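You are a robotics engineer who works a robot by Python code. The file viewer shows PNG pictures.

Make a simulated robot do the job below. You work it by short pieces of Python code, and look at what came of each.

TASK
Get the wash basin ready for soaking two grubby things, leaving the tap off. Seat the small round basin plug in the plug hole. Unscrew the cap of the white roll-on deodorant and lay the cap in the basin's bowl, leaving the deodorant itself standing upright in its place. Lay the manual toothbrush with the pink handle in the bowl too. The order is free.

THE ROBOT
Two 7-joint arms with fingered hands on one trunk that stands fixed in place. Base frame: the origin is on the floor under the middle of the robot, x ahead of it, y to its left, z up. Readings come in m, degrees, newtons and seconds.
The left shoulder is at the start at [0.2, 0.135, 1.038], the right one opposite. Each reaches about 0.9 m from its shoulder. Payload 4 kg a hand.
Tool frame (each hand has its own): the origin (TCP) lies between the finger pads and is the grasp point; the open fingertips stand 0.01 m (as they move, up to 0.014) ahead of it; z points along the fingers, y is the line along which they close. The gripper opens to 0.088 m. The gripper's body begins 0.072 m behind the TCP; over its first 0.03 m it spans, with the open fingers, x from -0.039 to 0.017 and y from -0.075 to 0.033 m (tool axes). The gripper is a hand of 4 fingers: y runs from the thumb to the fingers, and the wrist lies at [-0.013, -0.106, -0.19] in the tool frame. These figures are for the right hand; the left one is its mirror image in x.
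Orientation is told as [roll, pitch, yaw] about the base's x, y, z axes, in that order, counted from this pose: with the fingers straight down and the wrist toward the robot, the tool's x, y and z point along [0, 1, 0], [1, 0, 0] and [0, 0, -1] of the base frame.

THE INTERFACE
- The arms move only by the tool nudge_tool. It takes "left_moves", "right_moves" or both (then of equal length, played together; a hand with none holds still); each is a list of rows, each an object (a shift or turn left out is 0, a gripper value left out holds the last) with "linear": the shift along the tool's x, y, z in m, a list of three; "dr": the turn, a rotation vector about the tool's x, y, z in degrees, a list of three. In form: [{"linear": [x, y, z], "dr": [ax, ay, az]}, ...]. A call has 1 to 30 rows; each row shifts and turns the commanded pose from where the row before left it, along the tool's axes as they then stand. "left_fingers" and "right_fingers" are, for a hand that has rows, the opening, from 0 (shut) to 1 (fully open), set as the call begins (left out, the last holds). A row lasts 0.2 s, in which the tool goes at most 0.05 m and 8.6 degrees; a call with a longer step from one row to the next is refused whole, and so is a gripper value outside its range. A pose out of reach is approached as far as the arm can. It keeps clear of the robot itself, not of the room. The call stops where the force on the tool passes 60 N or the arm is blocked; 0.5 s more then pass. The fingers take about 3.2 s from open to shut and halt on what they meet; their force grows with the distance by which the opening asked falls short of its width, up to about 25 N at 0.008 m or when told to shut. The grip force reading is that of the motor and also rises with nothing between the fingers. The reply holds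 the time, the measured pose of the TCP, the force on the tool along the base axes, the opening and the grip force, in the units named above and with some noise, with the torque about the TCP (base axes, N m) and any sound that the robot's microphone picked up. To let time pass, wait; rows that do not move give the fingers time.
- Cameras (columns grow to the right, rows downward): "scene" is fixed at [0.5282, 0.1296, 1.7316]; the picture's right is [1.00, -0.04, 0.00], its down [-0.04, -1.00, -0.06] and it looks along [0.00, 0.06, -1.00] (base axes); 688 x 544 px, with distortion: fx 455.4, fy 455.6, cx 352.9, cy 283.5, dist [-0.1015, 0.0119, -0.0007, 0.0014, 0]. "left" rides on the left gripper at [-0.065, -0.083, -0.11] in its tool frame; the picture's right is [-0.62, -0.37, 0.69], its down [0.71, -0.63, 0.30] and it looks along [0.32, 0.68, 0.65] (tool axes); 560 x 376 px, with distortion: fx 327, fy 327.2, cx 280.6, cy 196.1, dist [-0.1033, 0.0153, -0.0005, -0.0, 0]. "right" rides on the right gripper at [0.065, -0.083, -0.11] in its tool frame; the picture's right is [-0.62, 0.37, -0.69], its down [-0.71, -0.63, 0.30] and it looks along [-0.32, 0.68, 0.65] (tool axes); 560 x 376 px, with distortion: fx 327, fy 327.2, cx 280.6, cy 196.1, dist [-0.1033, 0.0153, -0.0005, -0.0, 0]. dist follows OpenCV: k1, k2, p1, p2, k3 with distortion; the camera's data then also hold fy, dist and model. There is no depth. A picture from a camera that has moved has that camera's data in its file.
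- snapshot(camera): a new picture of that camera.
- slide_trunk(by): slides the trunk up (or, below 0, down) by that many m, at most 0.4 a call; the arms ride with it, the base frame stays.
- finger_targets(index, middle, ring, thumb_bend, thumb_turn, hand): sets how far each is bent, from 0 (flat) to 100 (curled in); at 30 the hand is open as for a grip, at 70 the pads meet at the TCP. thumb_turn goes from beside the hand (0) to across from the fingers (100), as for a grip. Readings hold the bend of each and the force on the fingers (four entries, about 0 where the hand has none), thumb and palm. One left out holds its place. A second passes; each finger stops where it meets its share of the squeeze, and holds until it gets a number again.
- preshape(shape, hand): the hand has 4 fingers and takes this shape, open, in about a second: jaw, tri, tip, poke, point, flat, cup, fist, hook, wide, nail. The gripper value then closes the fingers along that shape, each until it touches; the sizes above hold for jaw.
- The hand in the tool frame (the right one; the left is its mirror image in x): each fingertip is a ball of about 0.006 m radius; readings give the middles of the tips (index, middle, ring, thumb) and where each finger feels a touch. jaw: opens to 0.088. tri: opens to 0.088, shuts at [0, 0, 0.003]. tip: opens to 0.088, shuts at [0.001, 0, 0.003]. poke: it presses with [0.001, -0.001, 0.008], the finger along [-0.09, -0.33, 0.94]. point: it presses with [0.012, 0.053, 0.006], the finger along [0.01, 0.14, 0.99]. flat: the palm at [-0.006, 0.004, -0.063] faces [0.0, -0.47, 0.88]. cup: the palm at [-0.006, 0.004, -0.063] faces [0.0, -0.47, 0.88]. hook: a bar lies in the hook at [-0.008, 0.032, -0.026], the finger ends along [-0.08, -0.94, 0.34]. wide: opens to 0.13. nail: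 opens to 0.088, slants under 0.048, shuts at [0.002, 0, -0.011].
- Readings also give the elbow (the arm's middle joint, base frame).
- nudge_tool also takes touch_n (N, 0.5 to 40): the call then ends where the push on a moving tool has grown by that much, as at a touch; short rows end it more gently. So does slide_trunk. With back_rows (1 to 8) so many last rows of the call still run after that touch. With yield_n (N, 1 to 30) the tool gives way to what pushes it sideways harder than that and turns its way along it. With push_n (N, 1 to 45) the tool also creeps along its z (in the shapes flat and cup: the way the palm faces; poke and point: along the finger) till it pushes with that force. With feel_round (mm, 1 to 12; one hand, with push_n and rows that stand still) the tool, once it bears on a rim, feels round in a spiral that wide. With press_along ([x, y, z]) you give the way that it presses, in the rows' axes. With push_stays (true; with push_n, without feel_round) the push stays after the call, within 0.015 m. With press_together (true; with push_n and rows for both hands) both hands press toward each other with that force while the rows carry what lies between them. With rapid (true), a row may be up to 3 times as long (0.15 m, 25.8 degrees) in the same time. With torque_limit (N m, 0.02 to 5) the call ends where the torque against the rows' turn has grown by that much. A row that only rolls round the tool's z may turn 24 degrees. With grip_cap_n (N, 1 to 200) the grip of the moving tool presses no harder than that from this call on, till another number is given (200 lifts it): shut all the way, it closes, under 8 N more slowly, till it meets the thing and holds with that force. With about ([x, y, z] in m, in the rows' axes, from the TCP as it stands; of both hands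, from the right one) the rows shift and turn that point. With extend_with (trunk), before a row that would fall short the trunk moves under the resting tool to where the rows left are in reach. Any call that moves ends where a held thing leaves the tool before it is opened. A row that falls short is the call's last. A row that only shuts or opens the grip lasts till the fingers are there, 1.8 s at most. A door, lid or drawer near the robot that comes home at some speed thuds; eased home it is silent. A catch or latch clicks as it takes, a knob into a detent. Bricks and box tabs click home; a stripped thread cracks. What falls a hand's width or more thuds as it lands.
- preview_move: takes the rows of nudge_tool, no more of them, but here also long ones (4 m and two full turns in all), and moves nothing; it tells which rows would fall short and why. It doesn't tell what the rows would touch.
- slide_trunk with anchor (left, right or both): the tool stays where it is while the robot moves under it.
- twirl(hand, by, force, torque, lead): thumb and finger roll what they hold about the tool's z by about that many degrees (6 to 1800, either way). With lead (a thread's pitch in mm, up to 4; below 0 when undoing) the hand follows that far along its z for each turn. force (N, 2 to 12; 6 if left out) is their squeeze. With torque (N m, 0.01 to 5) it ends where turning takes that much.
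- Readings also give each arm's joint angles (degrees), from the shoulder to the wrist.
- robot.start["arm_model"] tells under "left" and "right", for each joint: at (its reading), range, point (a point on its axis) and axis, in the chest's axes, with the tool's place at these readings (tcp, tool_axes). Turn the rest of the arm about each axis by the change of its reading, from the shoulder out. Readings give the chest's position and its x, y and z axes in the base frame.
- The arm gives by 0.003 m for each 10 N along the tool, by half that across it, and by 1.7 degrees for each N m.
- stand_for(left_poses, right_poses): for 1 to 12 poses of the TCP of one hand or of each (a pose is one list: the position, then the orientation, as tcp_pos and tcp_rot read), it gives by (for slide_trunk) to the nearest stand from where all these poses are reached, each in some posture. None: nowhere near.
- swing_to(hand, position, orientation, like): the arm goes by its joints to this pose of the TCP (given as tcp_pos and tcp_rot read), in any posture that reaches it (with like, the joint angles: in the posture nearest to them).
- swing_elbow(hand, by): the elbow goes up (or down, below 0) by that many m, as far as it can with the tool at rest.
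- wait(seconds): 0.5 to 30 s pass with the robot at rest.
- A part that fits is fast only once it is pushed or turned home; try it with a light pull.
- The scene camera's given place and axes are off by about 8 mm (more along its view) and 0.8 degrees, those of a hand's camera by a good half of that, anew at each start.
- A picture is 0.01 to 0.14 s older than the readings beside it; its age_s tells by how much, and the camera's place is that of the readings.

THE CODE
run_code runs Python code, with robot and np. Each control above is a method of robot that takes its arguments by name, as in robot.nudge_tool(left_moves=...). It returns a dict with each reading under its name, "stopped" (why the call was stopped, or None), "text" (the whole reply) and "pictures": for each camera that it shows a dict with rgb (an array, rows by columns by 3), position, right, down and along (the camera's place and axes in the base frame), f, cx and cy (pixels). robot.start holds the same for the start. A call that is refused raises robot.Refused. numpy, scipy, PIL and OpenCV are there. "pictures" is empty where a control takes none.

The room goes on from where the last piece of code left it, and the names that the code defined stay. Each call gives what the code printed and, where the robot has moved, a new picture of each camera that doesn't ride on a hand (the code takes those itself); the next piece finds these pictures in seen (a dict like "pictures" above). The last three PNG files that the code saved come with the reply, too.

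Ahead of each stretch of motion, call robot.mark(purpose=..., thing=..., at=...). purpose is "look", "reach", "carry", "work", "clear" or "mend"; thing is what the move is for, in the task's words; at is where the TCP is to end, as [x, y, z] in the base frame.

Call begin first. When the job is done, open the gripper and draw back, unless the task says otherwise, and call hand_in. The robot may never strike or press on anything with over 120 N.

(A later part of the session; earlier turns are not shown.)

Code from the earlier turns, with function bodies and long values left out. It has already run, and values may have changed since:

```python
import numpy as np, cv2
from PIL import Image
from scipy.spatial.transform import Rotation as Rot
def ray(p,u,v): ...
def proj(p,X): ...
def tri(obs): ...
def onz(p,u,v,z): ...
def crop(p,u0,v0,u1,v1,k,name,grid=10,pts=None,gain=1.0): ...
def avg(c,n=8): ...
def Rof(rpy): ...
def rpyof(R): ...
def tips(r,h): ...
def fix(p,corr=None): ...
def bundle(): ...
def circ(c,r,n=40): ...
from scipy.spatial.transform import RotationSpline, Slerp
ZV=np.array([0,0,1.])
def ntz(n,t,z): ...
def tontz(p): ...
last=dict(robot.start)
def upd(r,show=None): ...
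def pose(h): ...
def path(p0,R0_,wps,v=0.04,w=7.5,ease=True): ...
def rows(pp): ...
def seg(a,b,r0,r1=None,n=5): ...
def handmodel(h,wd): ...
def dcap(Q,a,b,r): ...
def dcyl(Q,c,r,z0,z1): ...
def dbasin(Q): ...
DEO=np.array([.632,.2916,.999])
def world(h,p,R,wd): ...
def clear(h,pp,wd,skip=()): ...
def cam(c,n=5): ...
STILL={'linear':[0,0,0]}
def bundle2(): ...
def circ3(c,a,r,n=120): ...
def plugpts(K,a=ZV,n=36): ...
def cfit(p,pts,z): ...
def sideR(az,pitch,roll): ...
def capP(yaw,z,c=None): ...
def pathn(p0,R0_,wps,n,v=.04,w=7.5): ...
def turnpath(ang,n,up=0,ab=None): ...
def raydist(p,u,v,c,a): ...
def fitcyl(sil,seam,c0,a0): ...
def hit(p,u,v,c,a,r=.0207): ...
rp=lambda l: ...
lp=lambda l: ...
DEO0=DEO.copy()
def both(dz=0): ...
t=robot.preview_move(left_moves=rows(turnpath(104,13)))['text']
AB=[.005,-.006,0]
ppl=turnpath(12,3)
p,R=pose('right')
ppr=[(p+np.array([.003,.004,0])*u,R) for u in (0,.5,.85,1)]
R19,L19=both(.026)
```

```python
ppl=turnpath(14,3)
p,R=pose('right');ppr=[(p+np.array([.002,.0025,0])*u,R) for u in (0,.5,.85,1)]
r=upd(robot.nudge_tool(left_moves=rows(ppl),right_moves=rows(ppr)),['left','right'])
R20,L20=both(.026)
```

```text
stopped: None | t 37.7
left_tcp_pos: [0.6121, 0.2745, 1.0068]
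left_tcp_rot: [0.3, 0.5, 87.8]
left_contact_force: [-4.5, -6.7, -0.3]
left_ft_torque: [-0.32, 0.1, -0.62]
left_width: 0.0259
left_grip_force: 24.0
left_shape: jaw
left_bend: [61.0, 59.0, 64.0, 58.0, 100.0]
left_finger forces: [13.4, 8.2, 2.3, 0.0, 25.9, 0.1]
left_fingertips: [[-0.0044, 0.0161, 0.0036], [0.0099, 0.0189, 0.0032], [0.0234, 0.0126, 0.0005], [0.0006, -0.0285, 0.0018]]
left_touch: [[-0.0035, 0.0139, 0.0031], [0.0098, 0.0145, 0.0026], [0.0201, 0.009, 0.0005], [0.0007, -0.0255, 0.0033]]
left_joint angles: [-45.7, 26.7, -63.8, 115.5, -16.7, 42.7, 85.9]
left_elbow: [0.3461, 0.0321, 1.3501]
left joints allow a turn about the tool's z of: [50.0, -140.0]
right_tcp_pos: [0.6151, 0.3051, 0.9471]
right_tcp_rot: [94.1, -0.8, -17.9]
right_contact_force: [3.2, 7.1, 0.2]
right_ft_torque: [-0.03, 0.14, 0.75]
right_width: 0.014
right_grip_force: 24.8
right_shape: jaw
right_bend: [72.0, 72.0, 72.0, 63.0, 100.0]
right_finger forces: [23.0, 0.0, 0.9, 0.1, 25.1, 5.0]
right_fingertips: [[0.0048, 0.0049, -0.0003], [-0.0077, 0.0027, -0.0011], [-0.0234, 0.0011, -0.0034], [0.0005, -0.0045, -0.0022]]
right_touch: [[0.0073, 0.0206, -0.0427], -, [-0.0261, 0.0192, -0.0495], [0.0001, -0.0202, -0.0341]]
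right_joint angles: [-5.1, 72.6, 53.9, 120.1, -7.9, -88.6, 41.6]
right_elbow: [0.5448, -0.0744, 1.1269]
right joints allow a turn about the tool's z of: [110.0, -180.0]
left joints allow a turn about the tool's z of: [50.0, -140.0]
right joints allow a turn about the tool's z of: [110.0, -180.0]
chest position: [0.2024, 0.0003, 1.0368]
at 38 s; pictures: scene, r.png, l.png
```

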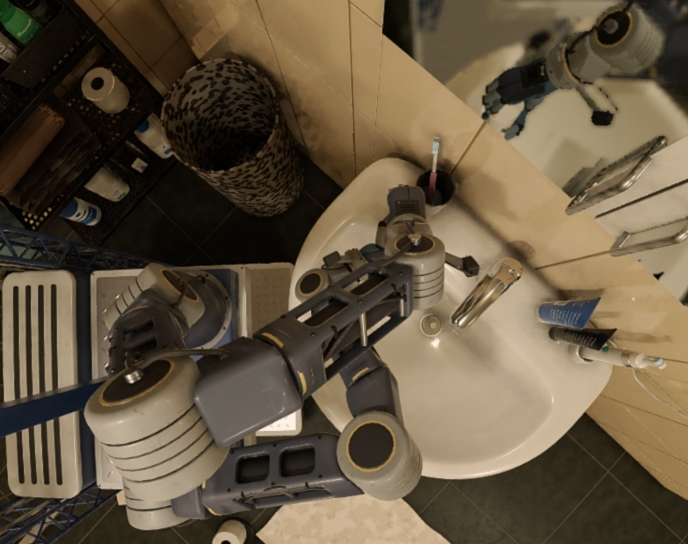

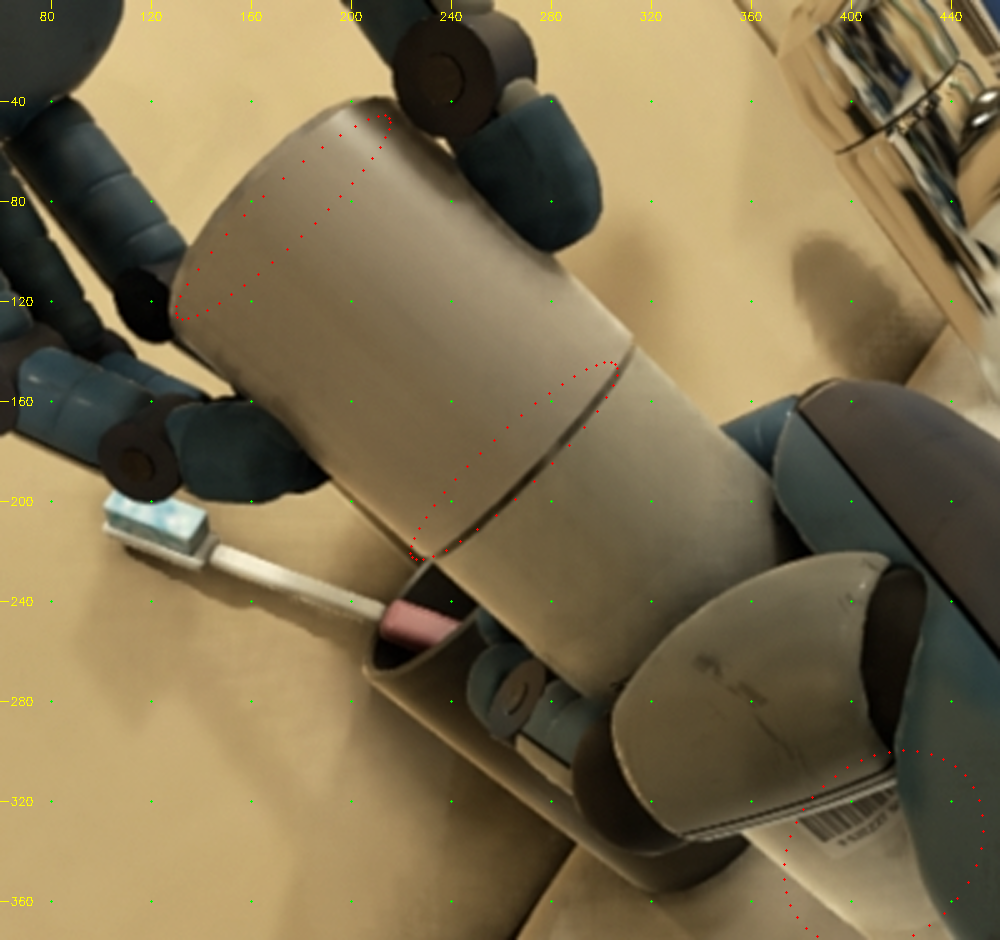

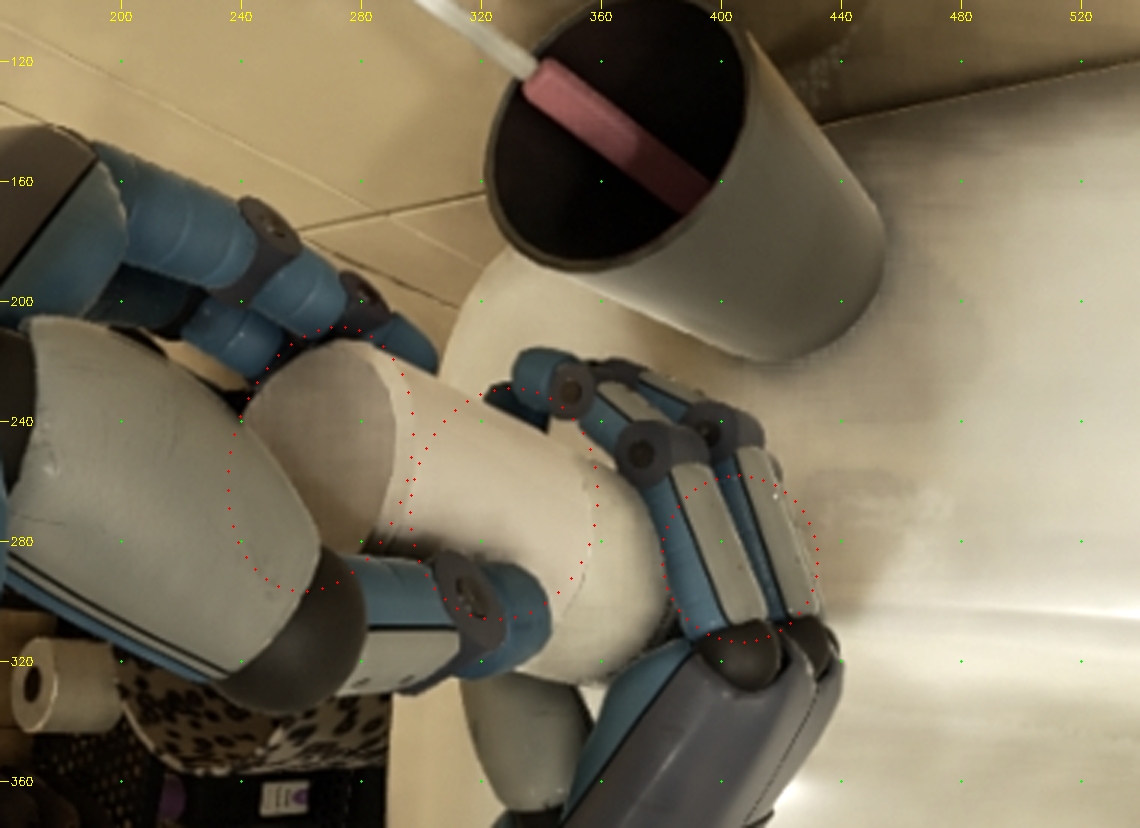

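```python
ppl=[(q[0]+np.array([-.002,-.0035,0])*u,q[1]) for q,u in zip(turnpath(12,3),(0,.5,.85,1))]
r=upd(robot.nudge_tool(left_moves=rows(ppl)),['left','right'])
R21,L21=both(.026)
im=np.hstack([cv2.resize(np.clip(q['rgb'][290:376,350:450]*1.5,0,255).astype(np.uint8),None,fx=4,fy=4,interpolation=cv2.INTER_CUBIC) for q in (R19,R20,R21)]);Image.fromarray(im).save('s.png')
```

```text
stopped: None | t 38.7
left_tcp_pos: [0.608, 0.2726, 1.0052]
left_tcp_rot: [-0.1, 0.3, 99.6]
left_contact_force: [-2.4, -3.8, 0.2]
left_ft_torque: [-0.13, 0.05, -0.54]
left_width: 0.0262
left_grip_force: 25.3
left_shape: jaw
left_bend: [60.0, 58.0, 64.0, 58.0, 100.0]
left_finger forces: [14.1, 9.2, 2.6, 0.0, 24.9, 0.0]
left_fingertips: [[-0.0045, 0.017, 0.0032], [0.0099, 0.0189, 0.0032], [0.0234, 0.0126, 0.0005], [0.0005, -0.0282, 0.0013]]
left_touch: [[-0.0035, 0.0149, 0.0034], [0.0098, 0.0163, 0.0029], [0.021, 0.0113, -0.0001], [-0.0002, -0.0253, 0.0034]]
left_joint angles: [-45.2, 30.5, -64.6, 112.1, -12.1, 50.3, 92.2]
left_elbow: [0.3615, 0.0175, 1.3385]
left joints allow a turn about the tool's z of: [70.0, -130.0]
right_tcp_pos: [0.6149, 0.3022, 0.9476]
right_tcp_rot: [94.1, -0.9, -18.0]
right_contact_force: [1.1, 3.1, -0.1]
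right_ft_torque: [0.0, 0.06, 0.61]
right_width: 0.0138
right_grip_force: 25.2
right_shape: jaw
right_bend: [72.0, 72.0, 72.0, 63.0, 100.0]
right_finger forces: [21.6, 0.0, 2.0, 0.0, 25.3, 3.3]
right_fingertips: [[0.0048, 0.0049, -0.0003], [-0.0077, 0.0027, -0.0011], [-0.0234, 0.0011, -0.0034], [-0.0012, -0.0049, -0.0019]]
right_touch: [[0.008, 0.0197, -0.0413], -, [-0.0262, 0.0183, -0.0497], [0.0011, -0.0191, -0.0323]]
right_joint angles: [-5.0, 72.6, 53.8, 120.3, -7.9, -88.8, 41.5]
right_elbow: [0.5483, -0.0734, 1.1259]
left joints allow a turn about the tool's z of: [70.0, -130.0]
chest position: [0.2023, 0.0003, 1.0368]
at 39 s; pictures: scene, r.png, l.png, s.png
```

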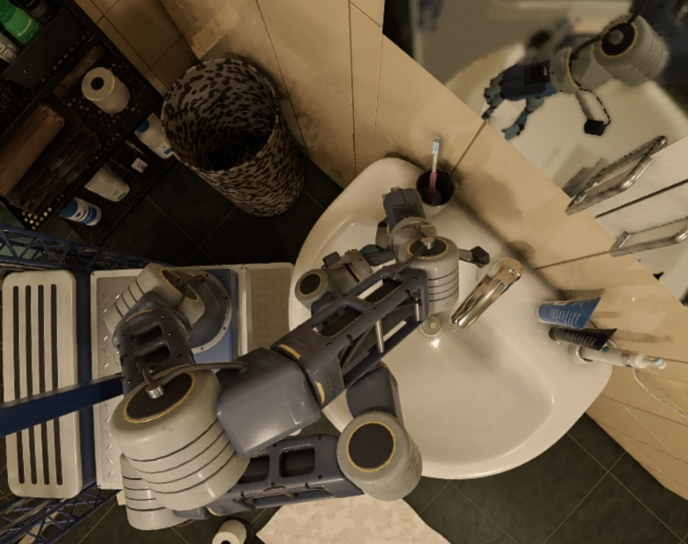

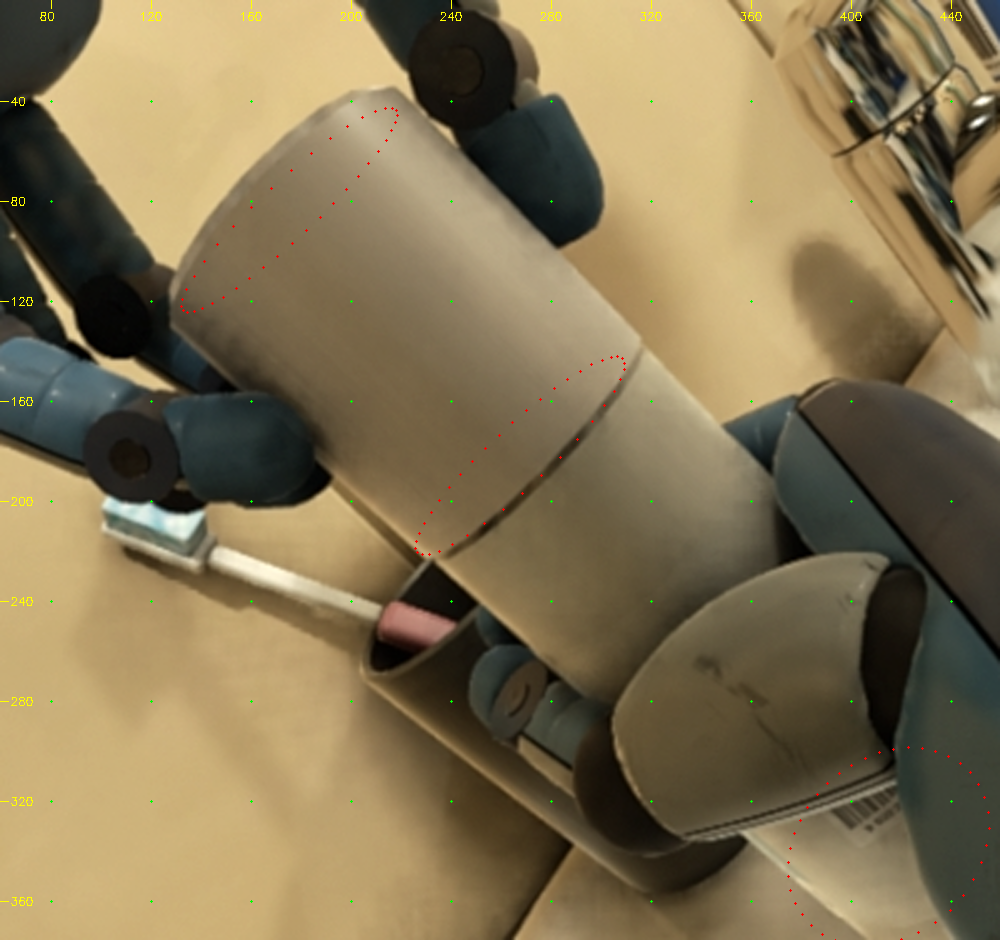

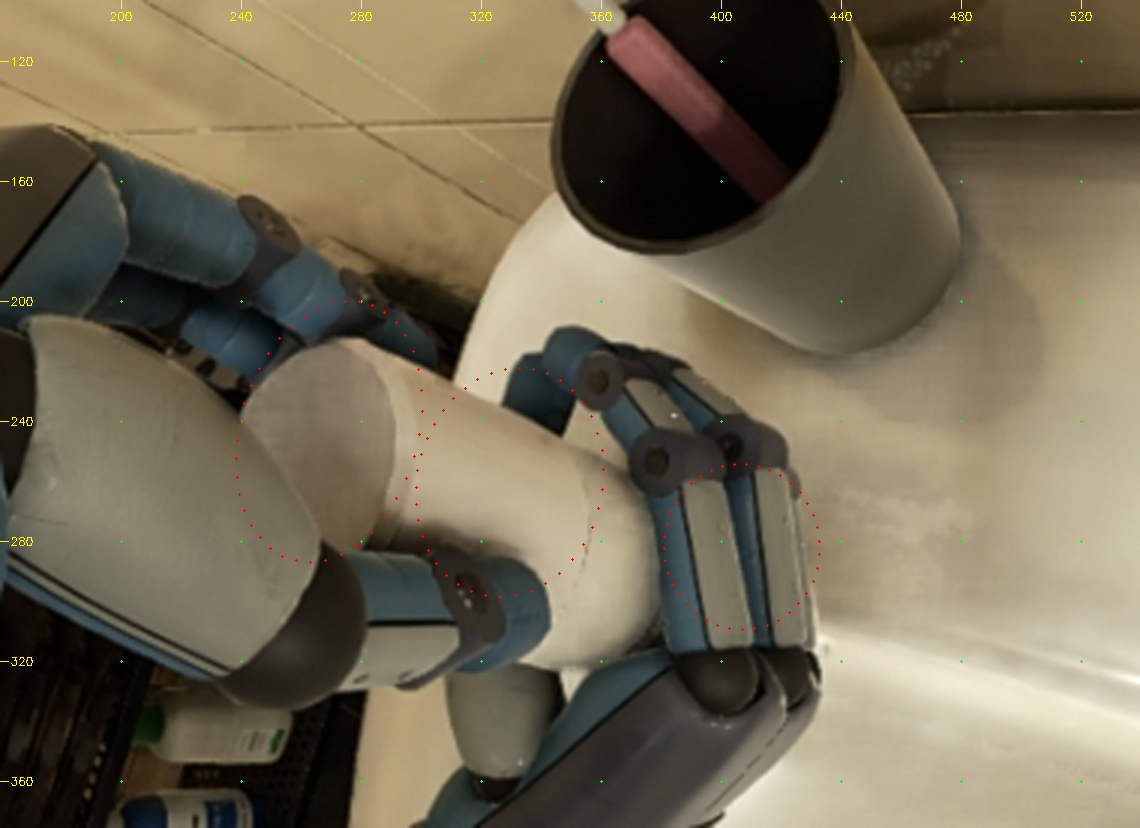

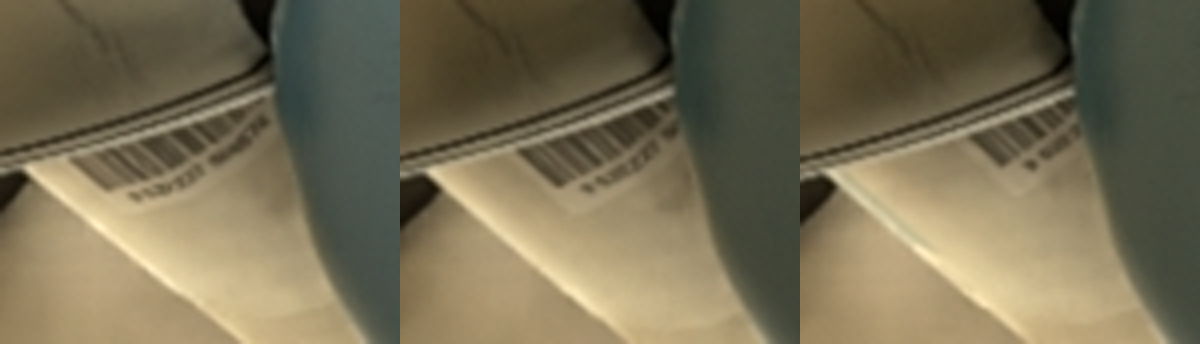

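```python
pl,Rl=pose('left');pr,Rr_=pose('right')
ABl=np.array([.004,-.0045,0])
c0=pl+Rl@ABl;print(c0)
c1=np.array([DEO0[0]-.003,DEO0[1]-.001,.989])
Rh2=sideR(68,3,3)
gh2=np.array([c1[0],c1[1],.93])-Rh2@np.array([0,-.001,.003])
slr=Slerp([0,1],Rot.from_matrix([Rr_,Rh2]))
N=22
wt=np.r_[0.3,.3,.5,np.ones(N-5),.7,.35];ur=np.r_[0,np.cumsum(wt)]/wt.sum()
ut=np.clip((np.arange(N+1)-7)/(N-7),0,1);ut=ut*ut*(3-2*ut)
y0=last['left_tcp_rot'][2]
ppl=[];ppr=[]
for a,b in zip(ur,ut):
    R=Rot.from_euler('z',(-45-y0)*a,degrees=True).as_matrix()@Rl;c=c0+(c1-c0)*b
    ppl.append((c-R@ABl,R));ppr.append((pr+(gh2-pr)*b,slr(b).as_matrix()))
print(max(np.linalg.norm(q['dr']) for q in rows(ppl)))
print([ (q[1].T@(l[0]+l[1]@ABl-q[0]))[1:].round(3).tolist() for q,l in zip(ppr,ppl)][::3])
print(clear('right',ppr,.056,skip=('deo',)),clear('left',ppl,.035,skip=('deo',)),sep='\n')
print([clear('right',[q],.056,skip=('deo',))['cup'][0] for q in ppr])
print(robot.preview_move(left_moves=rows(ppl),right_moves=rows(ppr))['text'])
```

```text
[0.60480648 0.26749597 1.00521658]
7.550913838120123
[[0.002, -0.032], [0.002, -0.032], [0.002, -0.032], [0.002, -0.03], [0.003, -0.024], [0.003, -0.014], [0.002, -0.006], [0.002, -0.0]]
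{'wall': (0.097, 'fing', 8), 'cup': (0.005, 'fing', 8), 'tap': (0.104, 'palm', 21), 'handles': (0.263, 'fing', 0), 'brush': (0.054, 'fing', 0), 'basin': (0.023, 'wrist', 8)}
{'wall': (0.048, 'wrist', 22), 'cup': (0.035, 'fing', 18), 'tap': (0.115, 'fing', 22), 'handles': (0.096, 'cam', 0), 'brush': (0.063, 'fing', 15), 'basin': (0.129, 'fing', 22)}
[0.005, 0.005, 0.005, 0.005, 0.005, 0.005, 0.005, 0.005, 0.005, 0.005, 0.006, 0.007, 0.008, 0.01, 0.011, 0.013, 0.014, 0.016, 0.017, 0.018, 0.019, 0.02, 0.02]
every row is in reach
left fingertips at the last pose, as now bent (base frame): [[0.636, 0.269, 0.986], [0.648, 0.278, 0.986], [0.653, 0.292, 0.989], [0.606, 0.304, 0.987]]
right fingertips at the last pose, as now bent (base frame): [[0.631, 0.283, 0.935], [0.629, 0.282, 0.922], [0.628, 0.278, 0.907], [0.621, 0.284, 0.93]]
at 39 s; pictures: scene
```

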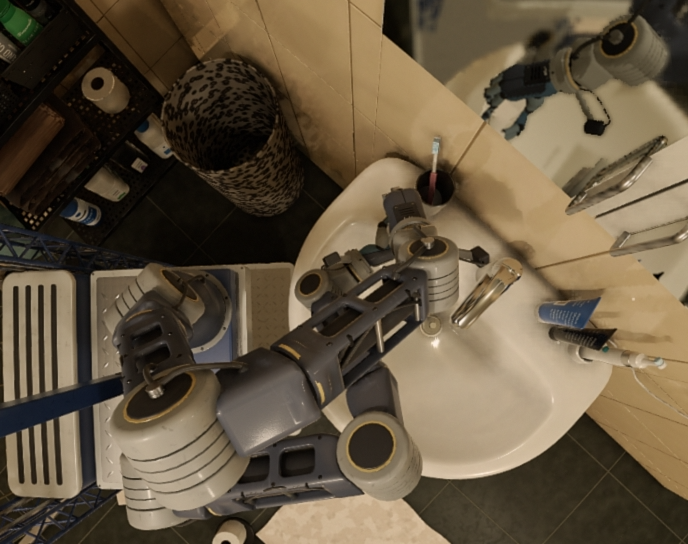

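```python
ub=np.clip((np.arange(N+1)-1)/(N-5),0,1);ub=ub*ub*(3-2*ub)
ppr=[(pr+(gh2-pr)*np.array([b,b,t]),slr(b).as_matrix()) for b,t in zip(ub,ut)]
print([ (q[1].T@(l[0]+l[1]@ABl-q[0]))[1:].round(3).tolist() for q,l in zip(ppr,ppl)][::2])
print([clear('right',[q],min(.056,.005+.0055*i),skip=('deo',))['cup'][0] for i,q in enumerate(ppr)])
robot.mark(purpose='mend',thing='white roll-on deodorant',at=ppl[-1][0].tolist())
r=upd(robot.nudge_tool(left_moves=rows(ppl),right_moves=rows(ppr),right_fingers=.62),['left','right'])
DEO[:2]=c1[:2]
R22,L22=both(.009)
```

```text
[[0.002, -0.032], [0.002, -0.032], [0.001, -0.032], [-0.001, -0.031], [-0.002, -0.03], [-0.003, -0.027], [-0.004, -0.022], [-0.003, -0.016], [-0.002, -0.01], [-0.0, -0.005], [0.001, -0.001], [0.002, -0.0]]
[0.014, 0.013, 0.011, 0.01, 0.009, 0.009, 0.009, 0.009, 0.01, 0.011, 0.013, 0.014, 0.015, 0.017, 0.018, 0.019, 0.019, 0.02, 0.02, 0.02, 0.02, 0.02, 0.02]
stopped: None | t 43.9
left_tcp_pos: [0.6274, 0.2859, 0.989]
left_tcp_rot: [0.0, 0.6, -43.6]
left_contact_force: [0.0, -0.6, -0.5]
left_ft_torque: [-0.02, 0.01, -0.04]
left_width: 0.0266
left_grip_force: 24.6
left_shape: jaw
left_bend: [61.0, 58.0, 64.0, 55.0, 100.0]
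left_finger forces: [10.0, 8.7, 4.0, 0.1, 24.4, 0.0]
left_fingertips: [[-0.0055, 0.0165, 0.0029], [0.0094, 0.0183, 0.0031], [0.0234, 0.0126, 0.0005], [0.0001, -0.0276, 0.0035]]
left_touch: [[-0.0047, 0.0141, 0.0024], [0.0088, 0.016, 0.0023], [0.0208, 0.0114, -0.0001], [0.0009, -0.0249, 0.0034]]
left_joint angles: [52.5, 22.1, 24.5, 110.5, 38.2, 44.9, -100.5]
left_elbow: [0.3158, 0.2578, 1.358]
left joints allow a turn about the tool's z of: [150.0, -50.0]
right_tcp_pos: [0.6266, 0.2836, 0.9291]
right_tcp_rot: [87.1, -3.2, -22.9]
right_contact_force: [-0.5, -0.5, -0.2]
right_ft_torque: [-0.03, 0.01, -0.01]
right_width: 0.0563
right_grip_force: 0.1
right_shape: jaw
right_bend: [45.0, 45.0, 46.0, 43.0, 99.0]
right_finger forces: [0.0, 0.0, 0.0, 0.0, 0.0, 0.0]
right_fingertips: [[0.0045, 0.0331, 0.0033], [-0.0094, 0.0339, 0.0038], [-0.0229, 0.0338, -0.0003], [-0.0002, -0.034, 0.0032]]
right_joint angles: [-4.8, 71.2, 52.8, 121.4, -1.2, -90.0, 36.8]
right_elbow: [0.5451, -0.078, 1.1296]
right joints allow a turn about the tool's z of: [210.0, -230.0]
left joints allow a turn about the tool's z of: [150.0, -50.0]
right joints allow a turn about the tool's z of: [210.0, -230.0]
chest position: [0.2023, 0.0006, 1.0371]
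at 44 s; pictures: scene, r.png, l.png
```

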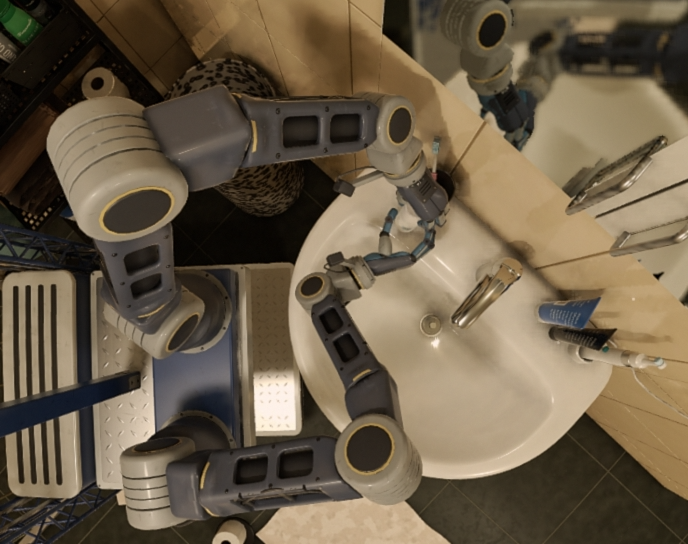

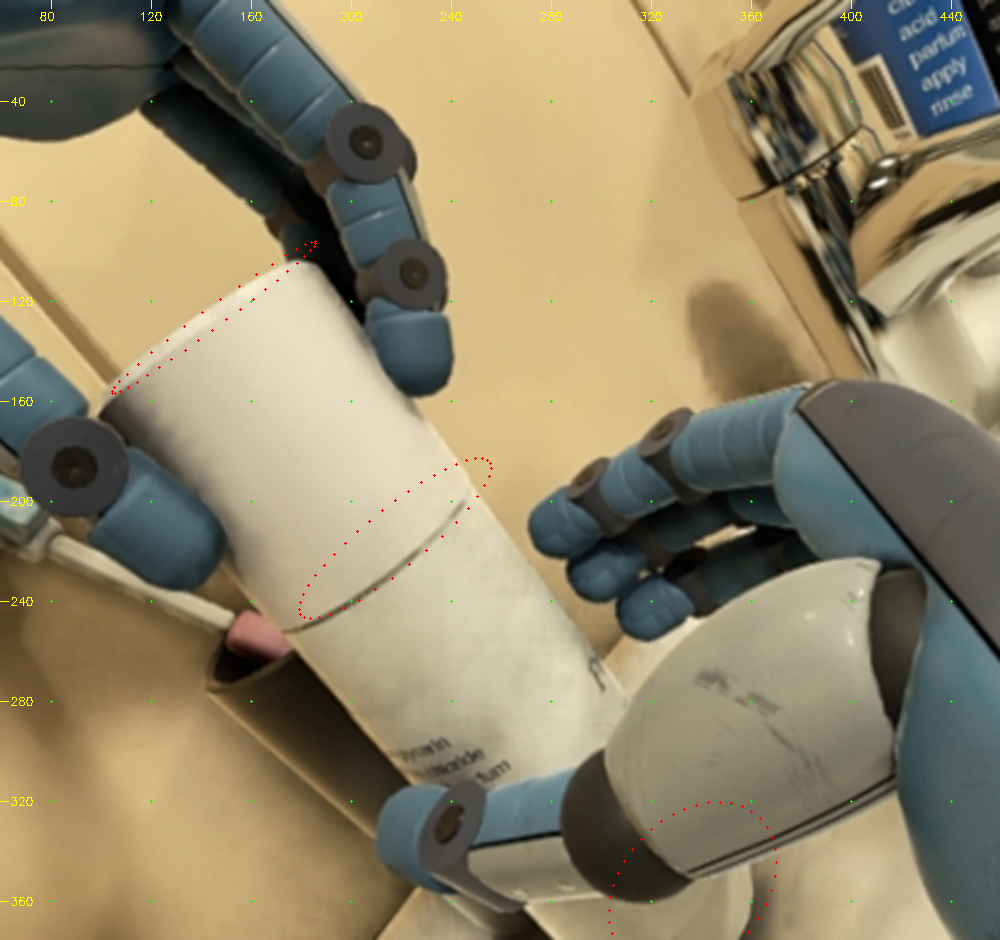

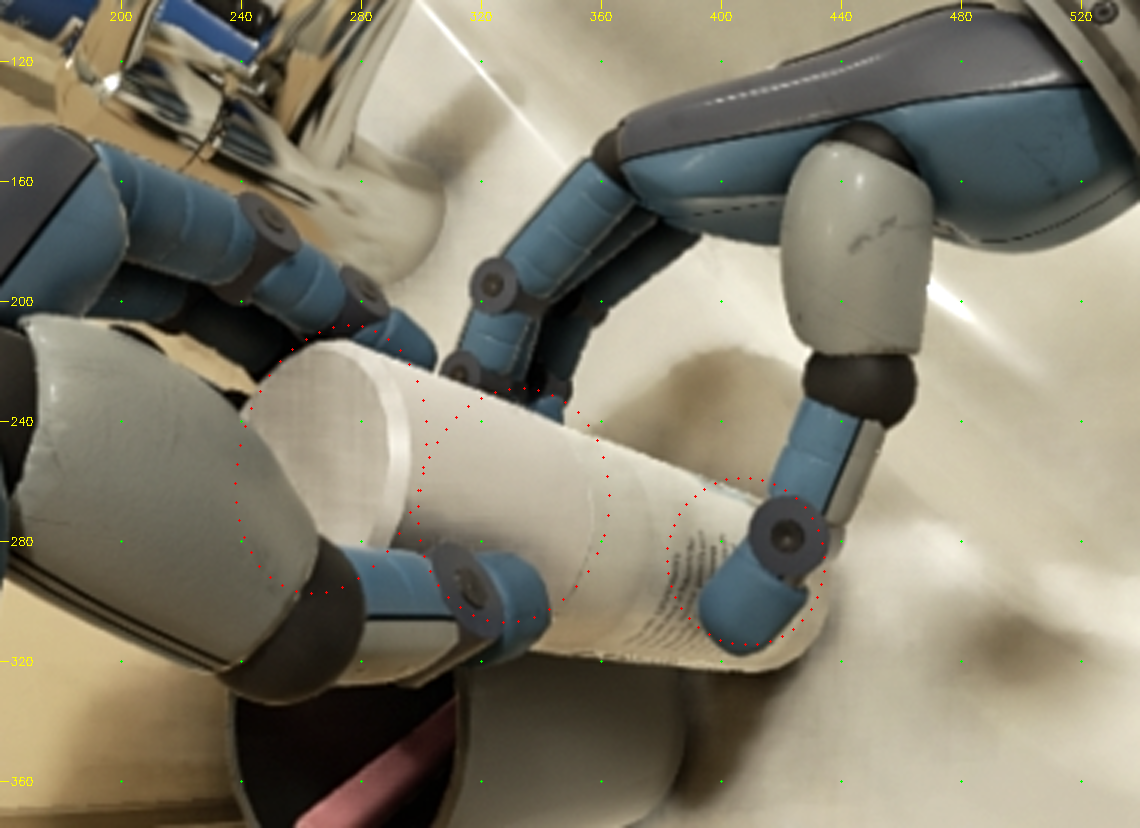

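```python
rp=lambda l:[(60+x/2.5-.5,y/2.5-.5) for x,y in l]
c22,a22=fitcyl([(fix(R22),rp([(240,595),(300,650),(400,765),(340,290),(430,430),(560,610),(620,690)])),(fix(L22),lp([(400,358),(560,422),(720,482),(540,654),(650,664),(730,671)]))],[(fix(R22),rp([(330,618),(390,580),(440,535)])),(fix(L22),lp([(592,520),(580,580)]))],[.628,.29,.963],ZV)
for h in ('right','left'):
    p,R=pose(h);ct=R.T@(c22-p);at=R.T@a22
    i=0 if h=='right' else 2
    print(h,'axis',at.round(3),'pt',(ct-at*(ct[i]-(0 if i==0 else .003))/at[i]).round(4))
crop(fix(R22),60,0,460,376,2.5,'r.png',grid=40,pts=np.vstack([circ3(c22+a22*s,a22,.0207,30) for s in (.043,0,-.05,-.101)]),gain=1.3)
crop(fix(L22),160,100,540,376,3,'l.png',grid=40,pts=np.vstack([circ3(c22+a22*s,a22,.0207,30) for s in (.043,0,-.05,-.101)]),gain=1.3)
```

```text
seam c [0.6285 0.2933 0.9621] axis [ 0.075 -0.012  0.997] tilt 4.4 res 0.0023
right axis [ 0.991  0.13  -0.032] pt [ 0.     -0.0045  0.009 ]
left axis [ 0.043  0.052 -0.998] pt [ 0.0072 -0.0028  0.003 ]
at 44 s; pictures: r.png, l.png
```

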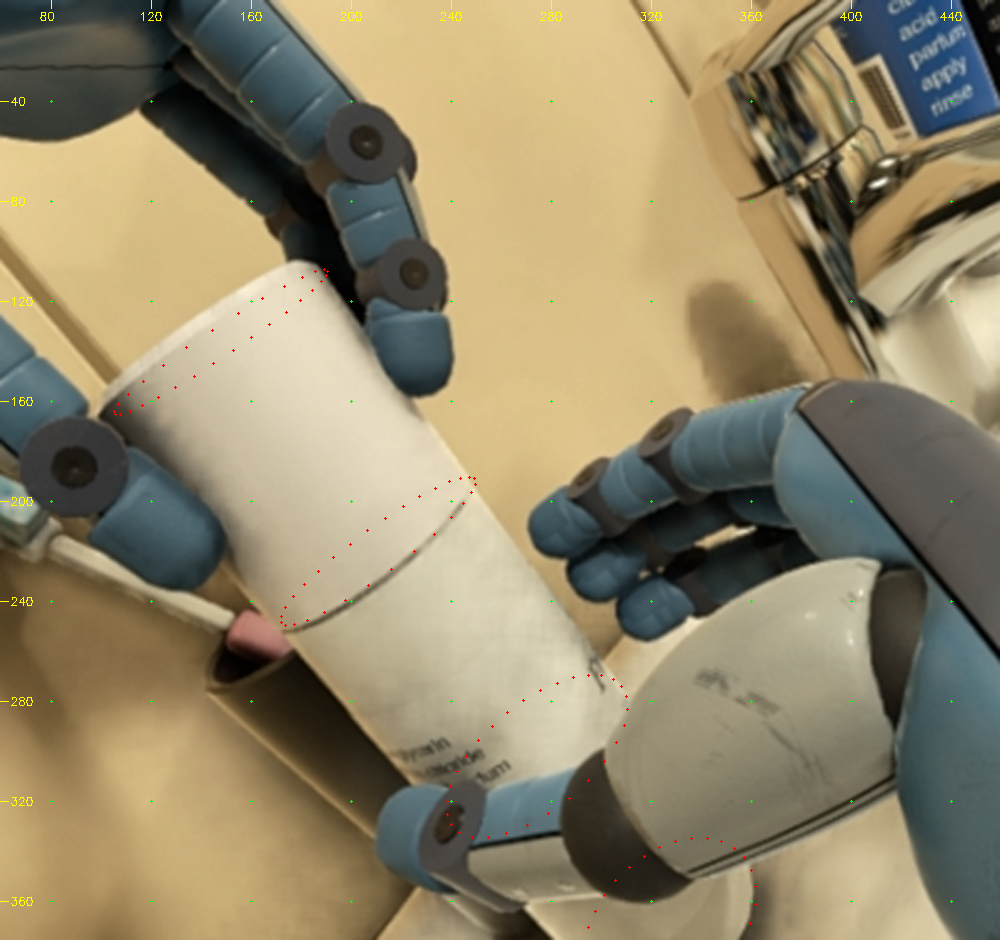

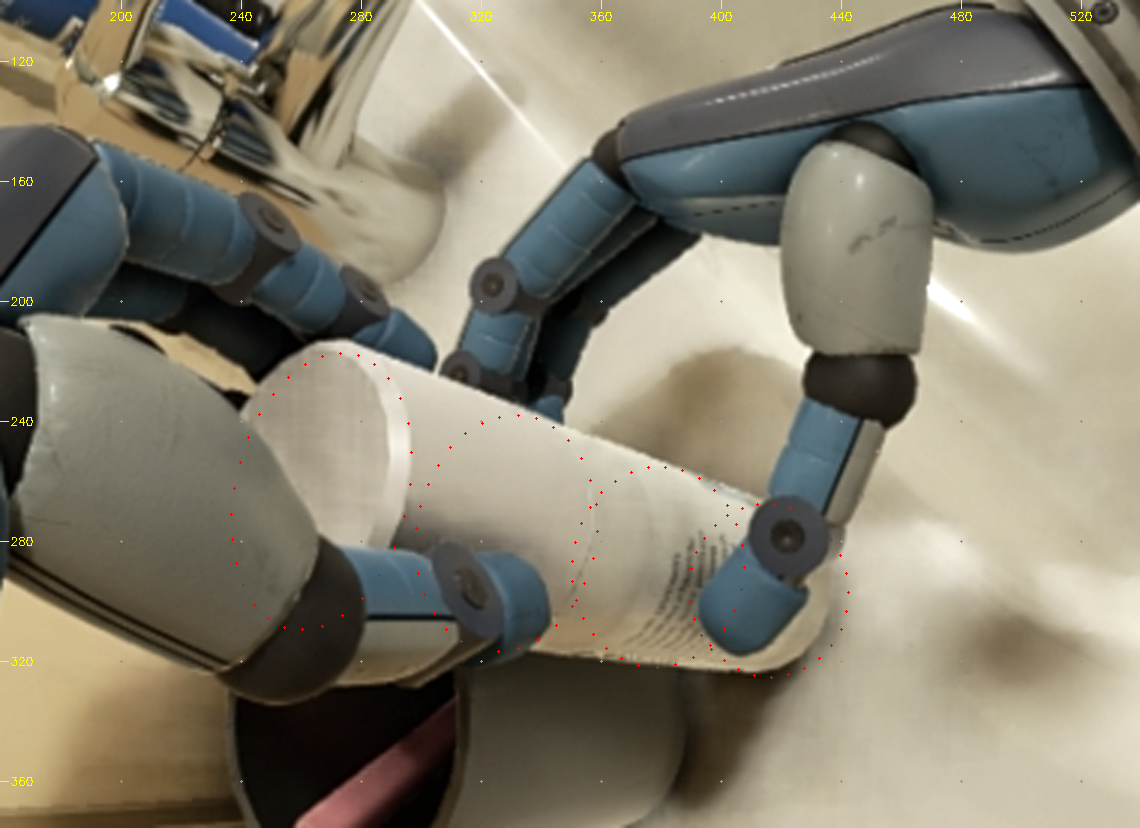

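```python
pl,Rl=pose('left');pr,Rr_=pose('right')
ppl=[(pl+np.array(e),Rl) for e in [(0,0,0),(.001,-.0015,-.002),(.002,-.003,-.0045),(.002,-.003,-.007),(.002,-.003,-.009),(.002,-.003,-.011),(.002,-.003,-.013),(.002,-.003,-.015)]]
ppr=[(pr+np.array([.0007,.0037,0])*u,Rr_) for u in (0,.5,1,1,1,1,1,1)]
r=upd(robot.nudge_tool(left_moves=rows(ppl),right_moves=rows(ppr),touch_n=5),['left','right'])
DEO[:2]=[.628,.2897]
R23,L23=both(0)
```

```text
stopped: stopped in row 6 (left hand): the force on the tool changed by as much as was asked; the commanded pose now lies on the row's line, as far along as the tool got | t 45.8
left_tcp_pos: [0.6294, 0.2806, 0.9807]
left_tcp_rot: [-0.1, 0.6, -43.6]
left_contact_force: [1.2, -0.1, -0.9]
left_ft_torque: [-0.05, 0.01, -0.02]
left_width: 0.0267
left_grip_force: 25.2
left_shape: jaw
left_bend: [60.0, 59.0, 65.0, 55.0, 100.0]
left_finger forces: [11.3, 8.8, 3.1, 0.1, 24.4, 0.0]
left_fingertips: [[-0.0055, 0.0165, 0.0029], [0.0094, 0.0183, 0.0031], [0.0228, 0.0133, -0.0009], [-0.0003, -0.0285, 0.0024]]
left_touch: [[-0.0039, 0.0146, 0.003], [0.0093, 0.0154, 0.0031], [0.0196, 0.0098, -0.0012], [-0.0011, -0.0251, 0.0033]]
left_joint angles: [52.0, 22.9, 24.7, 111.0, 38.5, 43.5, -100.8]
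left_elbow: [0.3144, 0.2617, 1.3566]
left joints allow a turn about the tool's z of: [150.0, -60.0]
right_tcp_pos: [0.6275, 0.2882, 0.9294]
right_tcp_rot: [87.1, -3.2, -22.9]
right_contact_force: [0.3, -0.3, -0.3]
right_ft_torque: [0.01, 0.01, 0.02]
right_width: 0.0563
right_grip_force: 0.0
right_shape: jaw
right_bend: [45.0, 45.0, 46.0, 43.0, 99.0]
right_finger forces: [0.0, 0.1, 0.1, 0.0, 0.0, 0.0]
right_fingertips: [[0.0045, 0.0331, 0.0033], [-0.0094, 0.0339, 0.0038], [-0.0229, 0.0338, -0.0003], [-0.0002, -0.034, 0.0032]]
right_joint angles: [-5.3, 71.4, 52.9, 120.7, -0.9, -89.8, 36.6]
right_elbow: [0.5464, -0.0708, 1.1308]
right joints allow a turn about the tool's z of: [200.0, -230.0]
left joints allow a turn about the tool's z of: [150.0, -60.0]
right joints allow a turn about the tool's z of: [200.0, -230.0]
chest position: [0.2023, 0.0005, 1.037]
stopped in row 6 (left hand): the force on the tool changed by as much as was asked; the commanded pose now lies on the row's line, as far along as the tool got
at 46 s; pictures: scene, r.png, l.png
```

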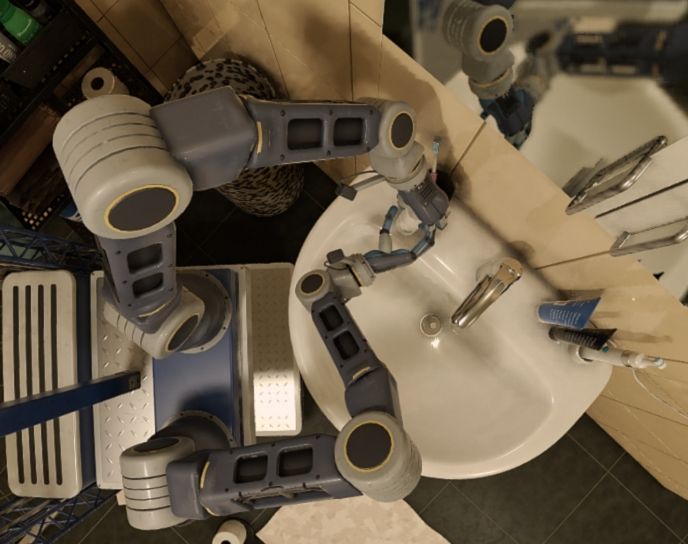

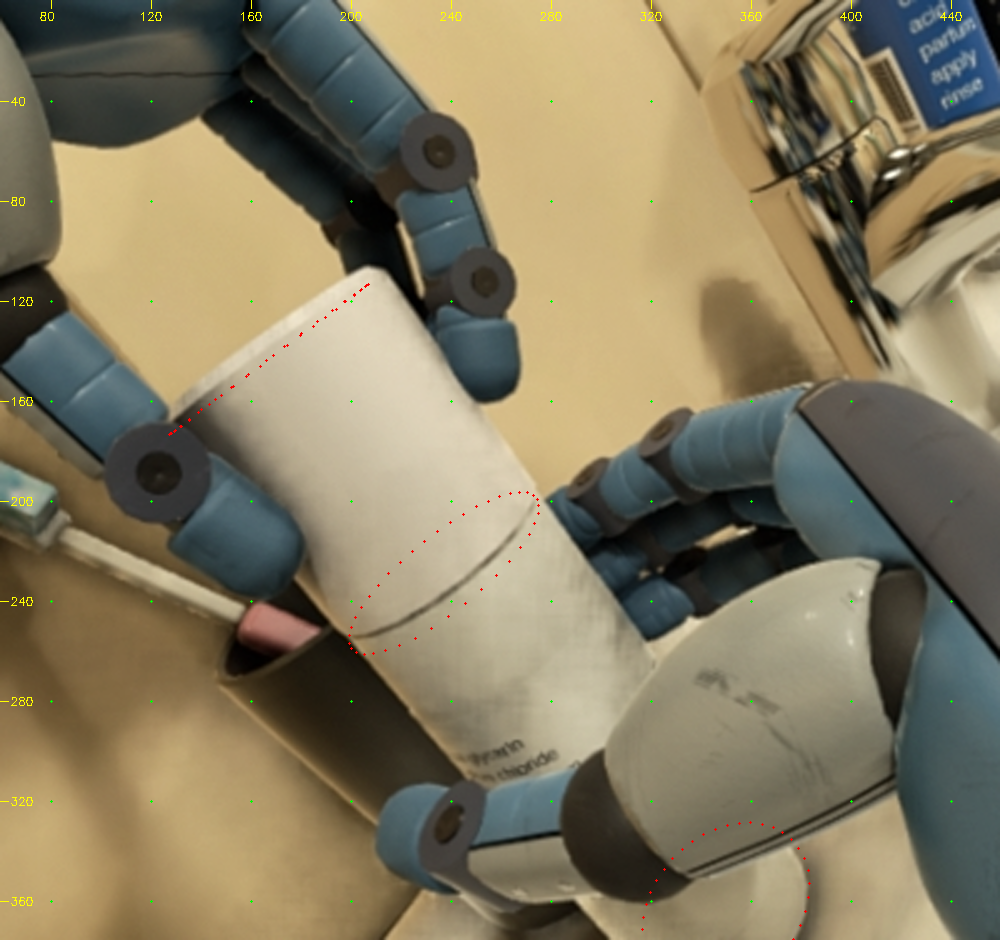

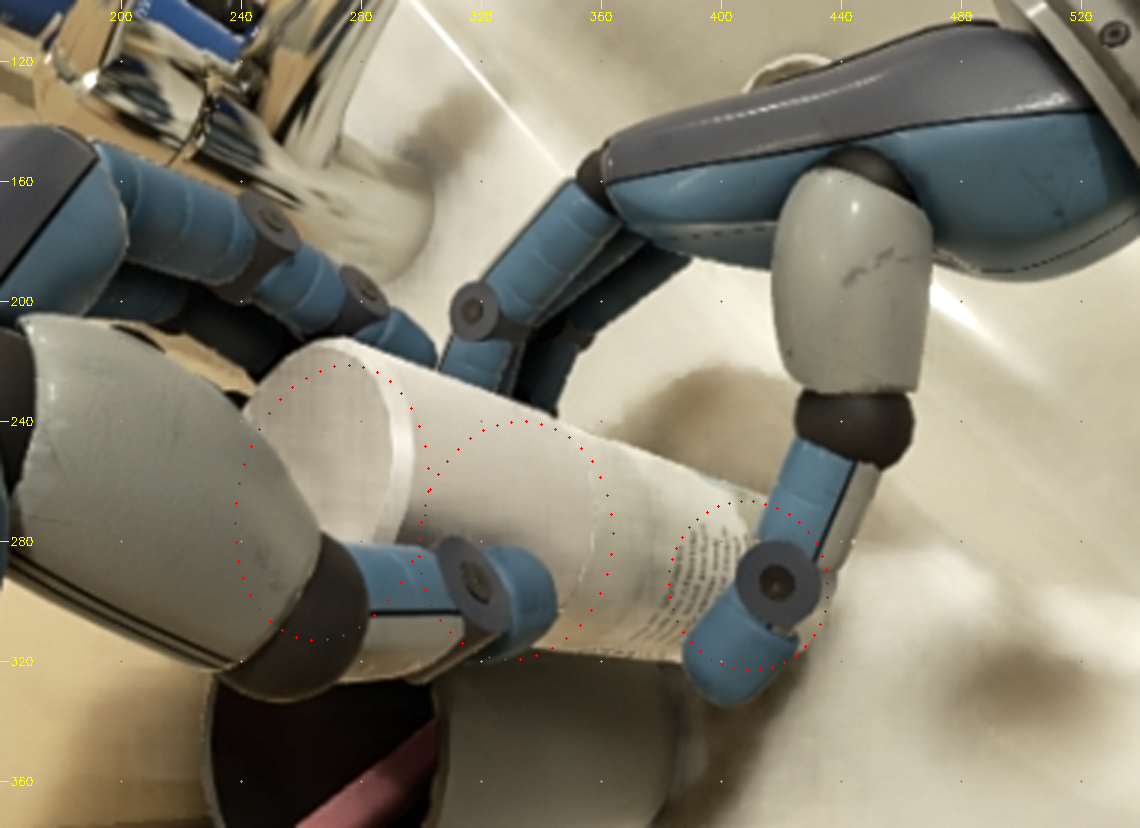

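```python
robot.mark(purpose='work',thing='cap of the deodorant',at=pose('left')[0].tolist())
r=upd(robot.nudge_tool(left_moves=[STILL]*3,push_n=14,push_stays=True),['left'])
r=upd(robot.nudge_tool(right_moves=[{'linear':[0,.001,-.003]},STILL],right_fingers=0),['left','right'])
DEO[:2]=[.628,.2875]
R24,L24=both(0)
```

```text
stopped: None | t 46.9
left_tcp_pos: [0.6305, 0.2803, 0.9795]
left_tcp_rot: [0.1, 0.5, -43.3]
left_contact_force: [-1.6, 0.9, 13.1]
left_mean force: [-1.79, 0.23, 10.07]
left_still pressing with: 14
left_ft_torque: [0.09, 0.02, 0.04]
left_width: 0.0272
left_grip_force: 24.0
left_shape: jaw
left_bend: [61.0, 59.0, 65.0, 55.0, 100.0]
left_finger forces: [11.3, 9.1, 3.3, 0.0, 26.7, 0.0]
left_fingertips: [[-0.0055, 0.0165, 0.0029], [0.0093, 0.0184, 0.0017], [0.0229, 0.012, -0.0006], [-0.0003, -0.0285, 0.0024]]
left_touch: [[-0.0038, 0.014, 0.0032], [0.0096, 0.016, 0.0013], [0.0201, 0.0102, -0.0012], [-0.001, -0.0252, 0.0029]]
left_joint angles: [52.0, 22.9, 24.8, 111.3, 38.7, 43.0, -101.1]
left_elbow: [0.3176, 0.261, 1.3573]
left joints allow a turn about the tool's z of: [150.0, -60.0]
left joints allow a turn about the tool's z of: [150.0, -60.0]
chest position: [0.2019, 0.0004, 1.0372]
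stopped: None | t 47.7
left_tcp_pos: [0.6308, 0.2808, 0.9796]
left_tcp_rot: [0.1, 0.5, -43.3]
left_contact_force: [-2.7, 0.8, 12.7]
left_still pressing with: 14
left_ft_torque: [0.03, 0.05, 0.05]
left_width: 0.027
left_grip_force: 24.4
left_shape: jaw
left_bend: [61.0, 59.0, 65.0, 55.0, 100.0]
left_finger forces: [11.7, 8.9, 3.3, 0.0, 27.6, 0.0]
left_fingertips: [[-0.0066, 0.0162, 0.0026], [0.0086, 0.0196, 0.0029], [0.0229, 0.012, -0.0006], [-0.0003, -0.0285, 0.0024]]
left_touch: [[-0.0038, 0.0137, 0.0029], [0.0081, 0.0157, 0.0021], [0.0204, 0.0099, -0.0014], [0.0006, -0.0246, 0.0027]]
left_joint angles: [52.0, 23.0, 24.7, 111.2, 38.6, 43.1, -101.1]
left_elbow: [0.3176, 0.261, 1.3573]
right_tcp_pos: [0.6274, 0.2851, 0.9309]
right_tcp_rot: [87.2, -3.2, -23.0]
right_contact_force: [2.6, -1.0, 0.4]
right_ft_torque: [0.02, 0.01, -0.03]
right_width: 0.0422
right_grip_force: 0.1
right_shape: jaw
right_bend: [52.0, 53.0, 54.0, 51.0, 100.0]
right_finger forces: [1.3, 0.7, 0.0, 0.0, 0.0, 0.0]
right_fingertips: [[0.0056, 0.0247, 0.0037], [-0.0084, 0.0254, 0.0034], [-0.0227, 0.0238, -0.0004], [0.0, -0.0291, 0.0029]]
right_touch: [[0.0052, 0.0214, 0.0031], [-0.0089, 0.0196, 0.0032], -, -]
right_joint angles: [-4.9, 71.2, 52.8, 121.2, -1.1, -89.9, 36.8]
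right_elbow: [0.5467, -0.0752, 1.1335]
right joints allow a turn about the tool's z of: [210.0, -230.0]
right joints allow a turn about the tool's z of: [210.0, -230.0]
chest position: [0.202, 0.0004, 1.0372]
at 48 s; pictures: scene, r.png, l.png
```

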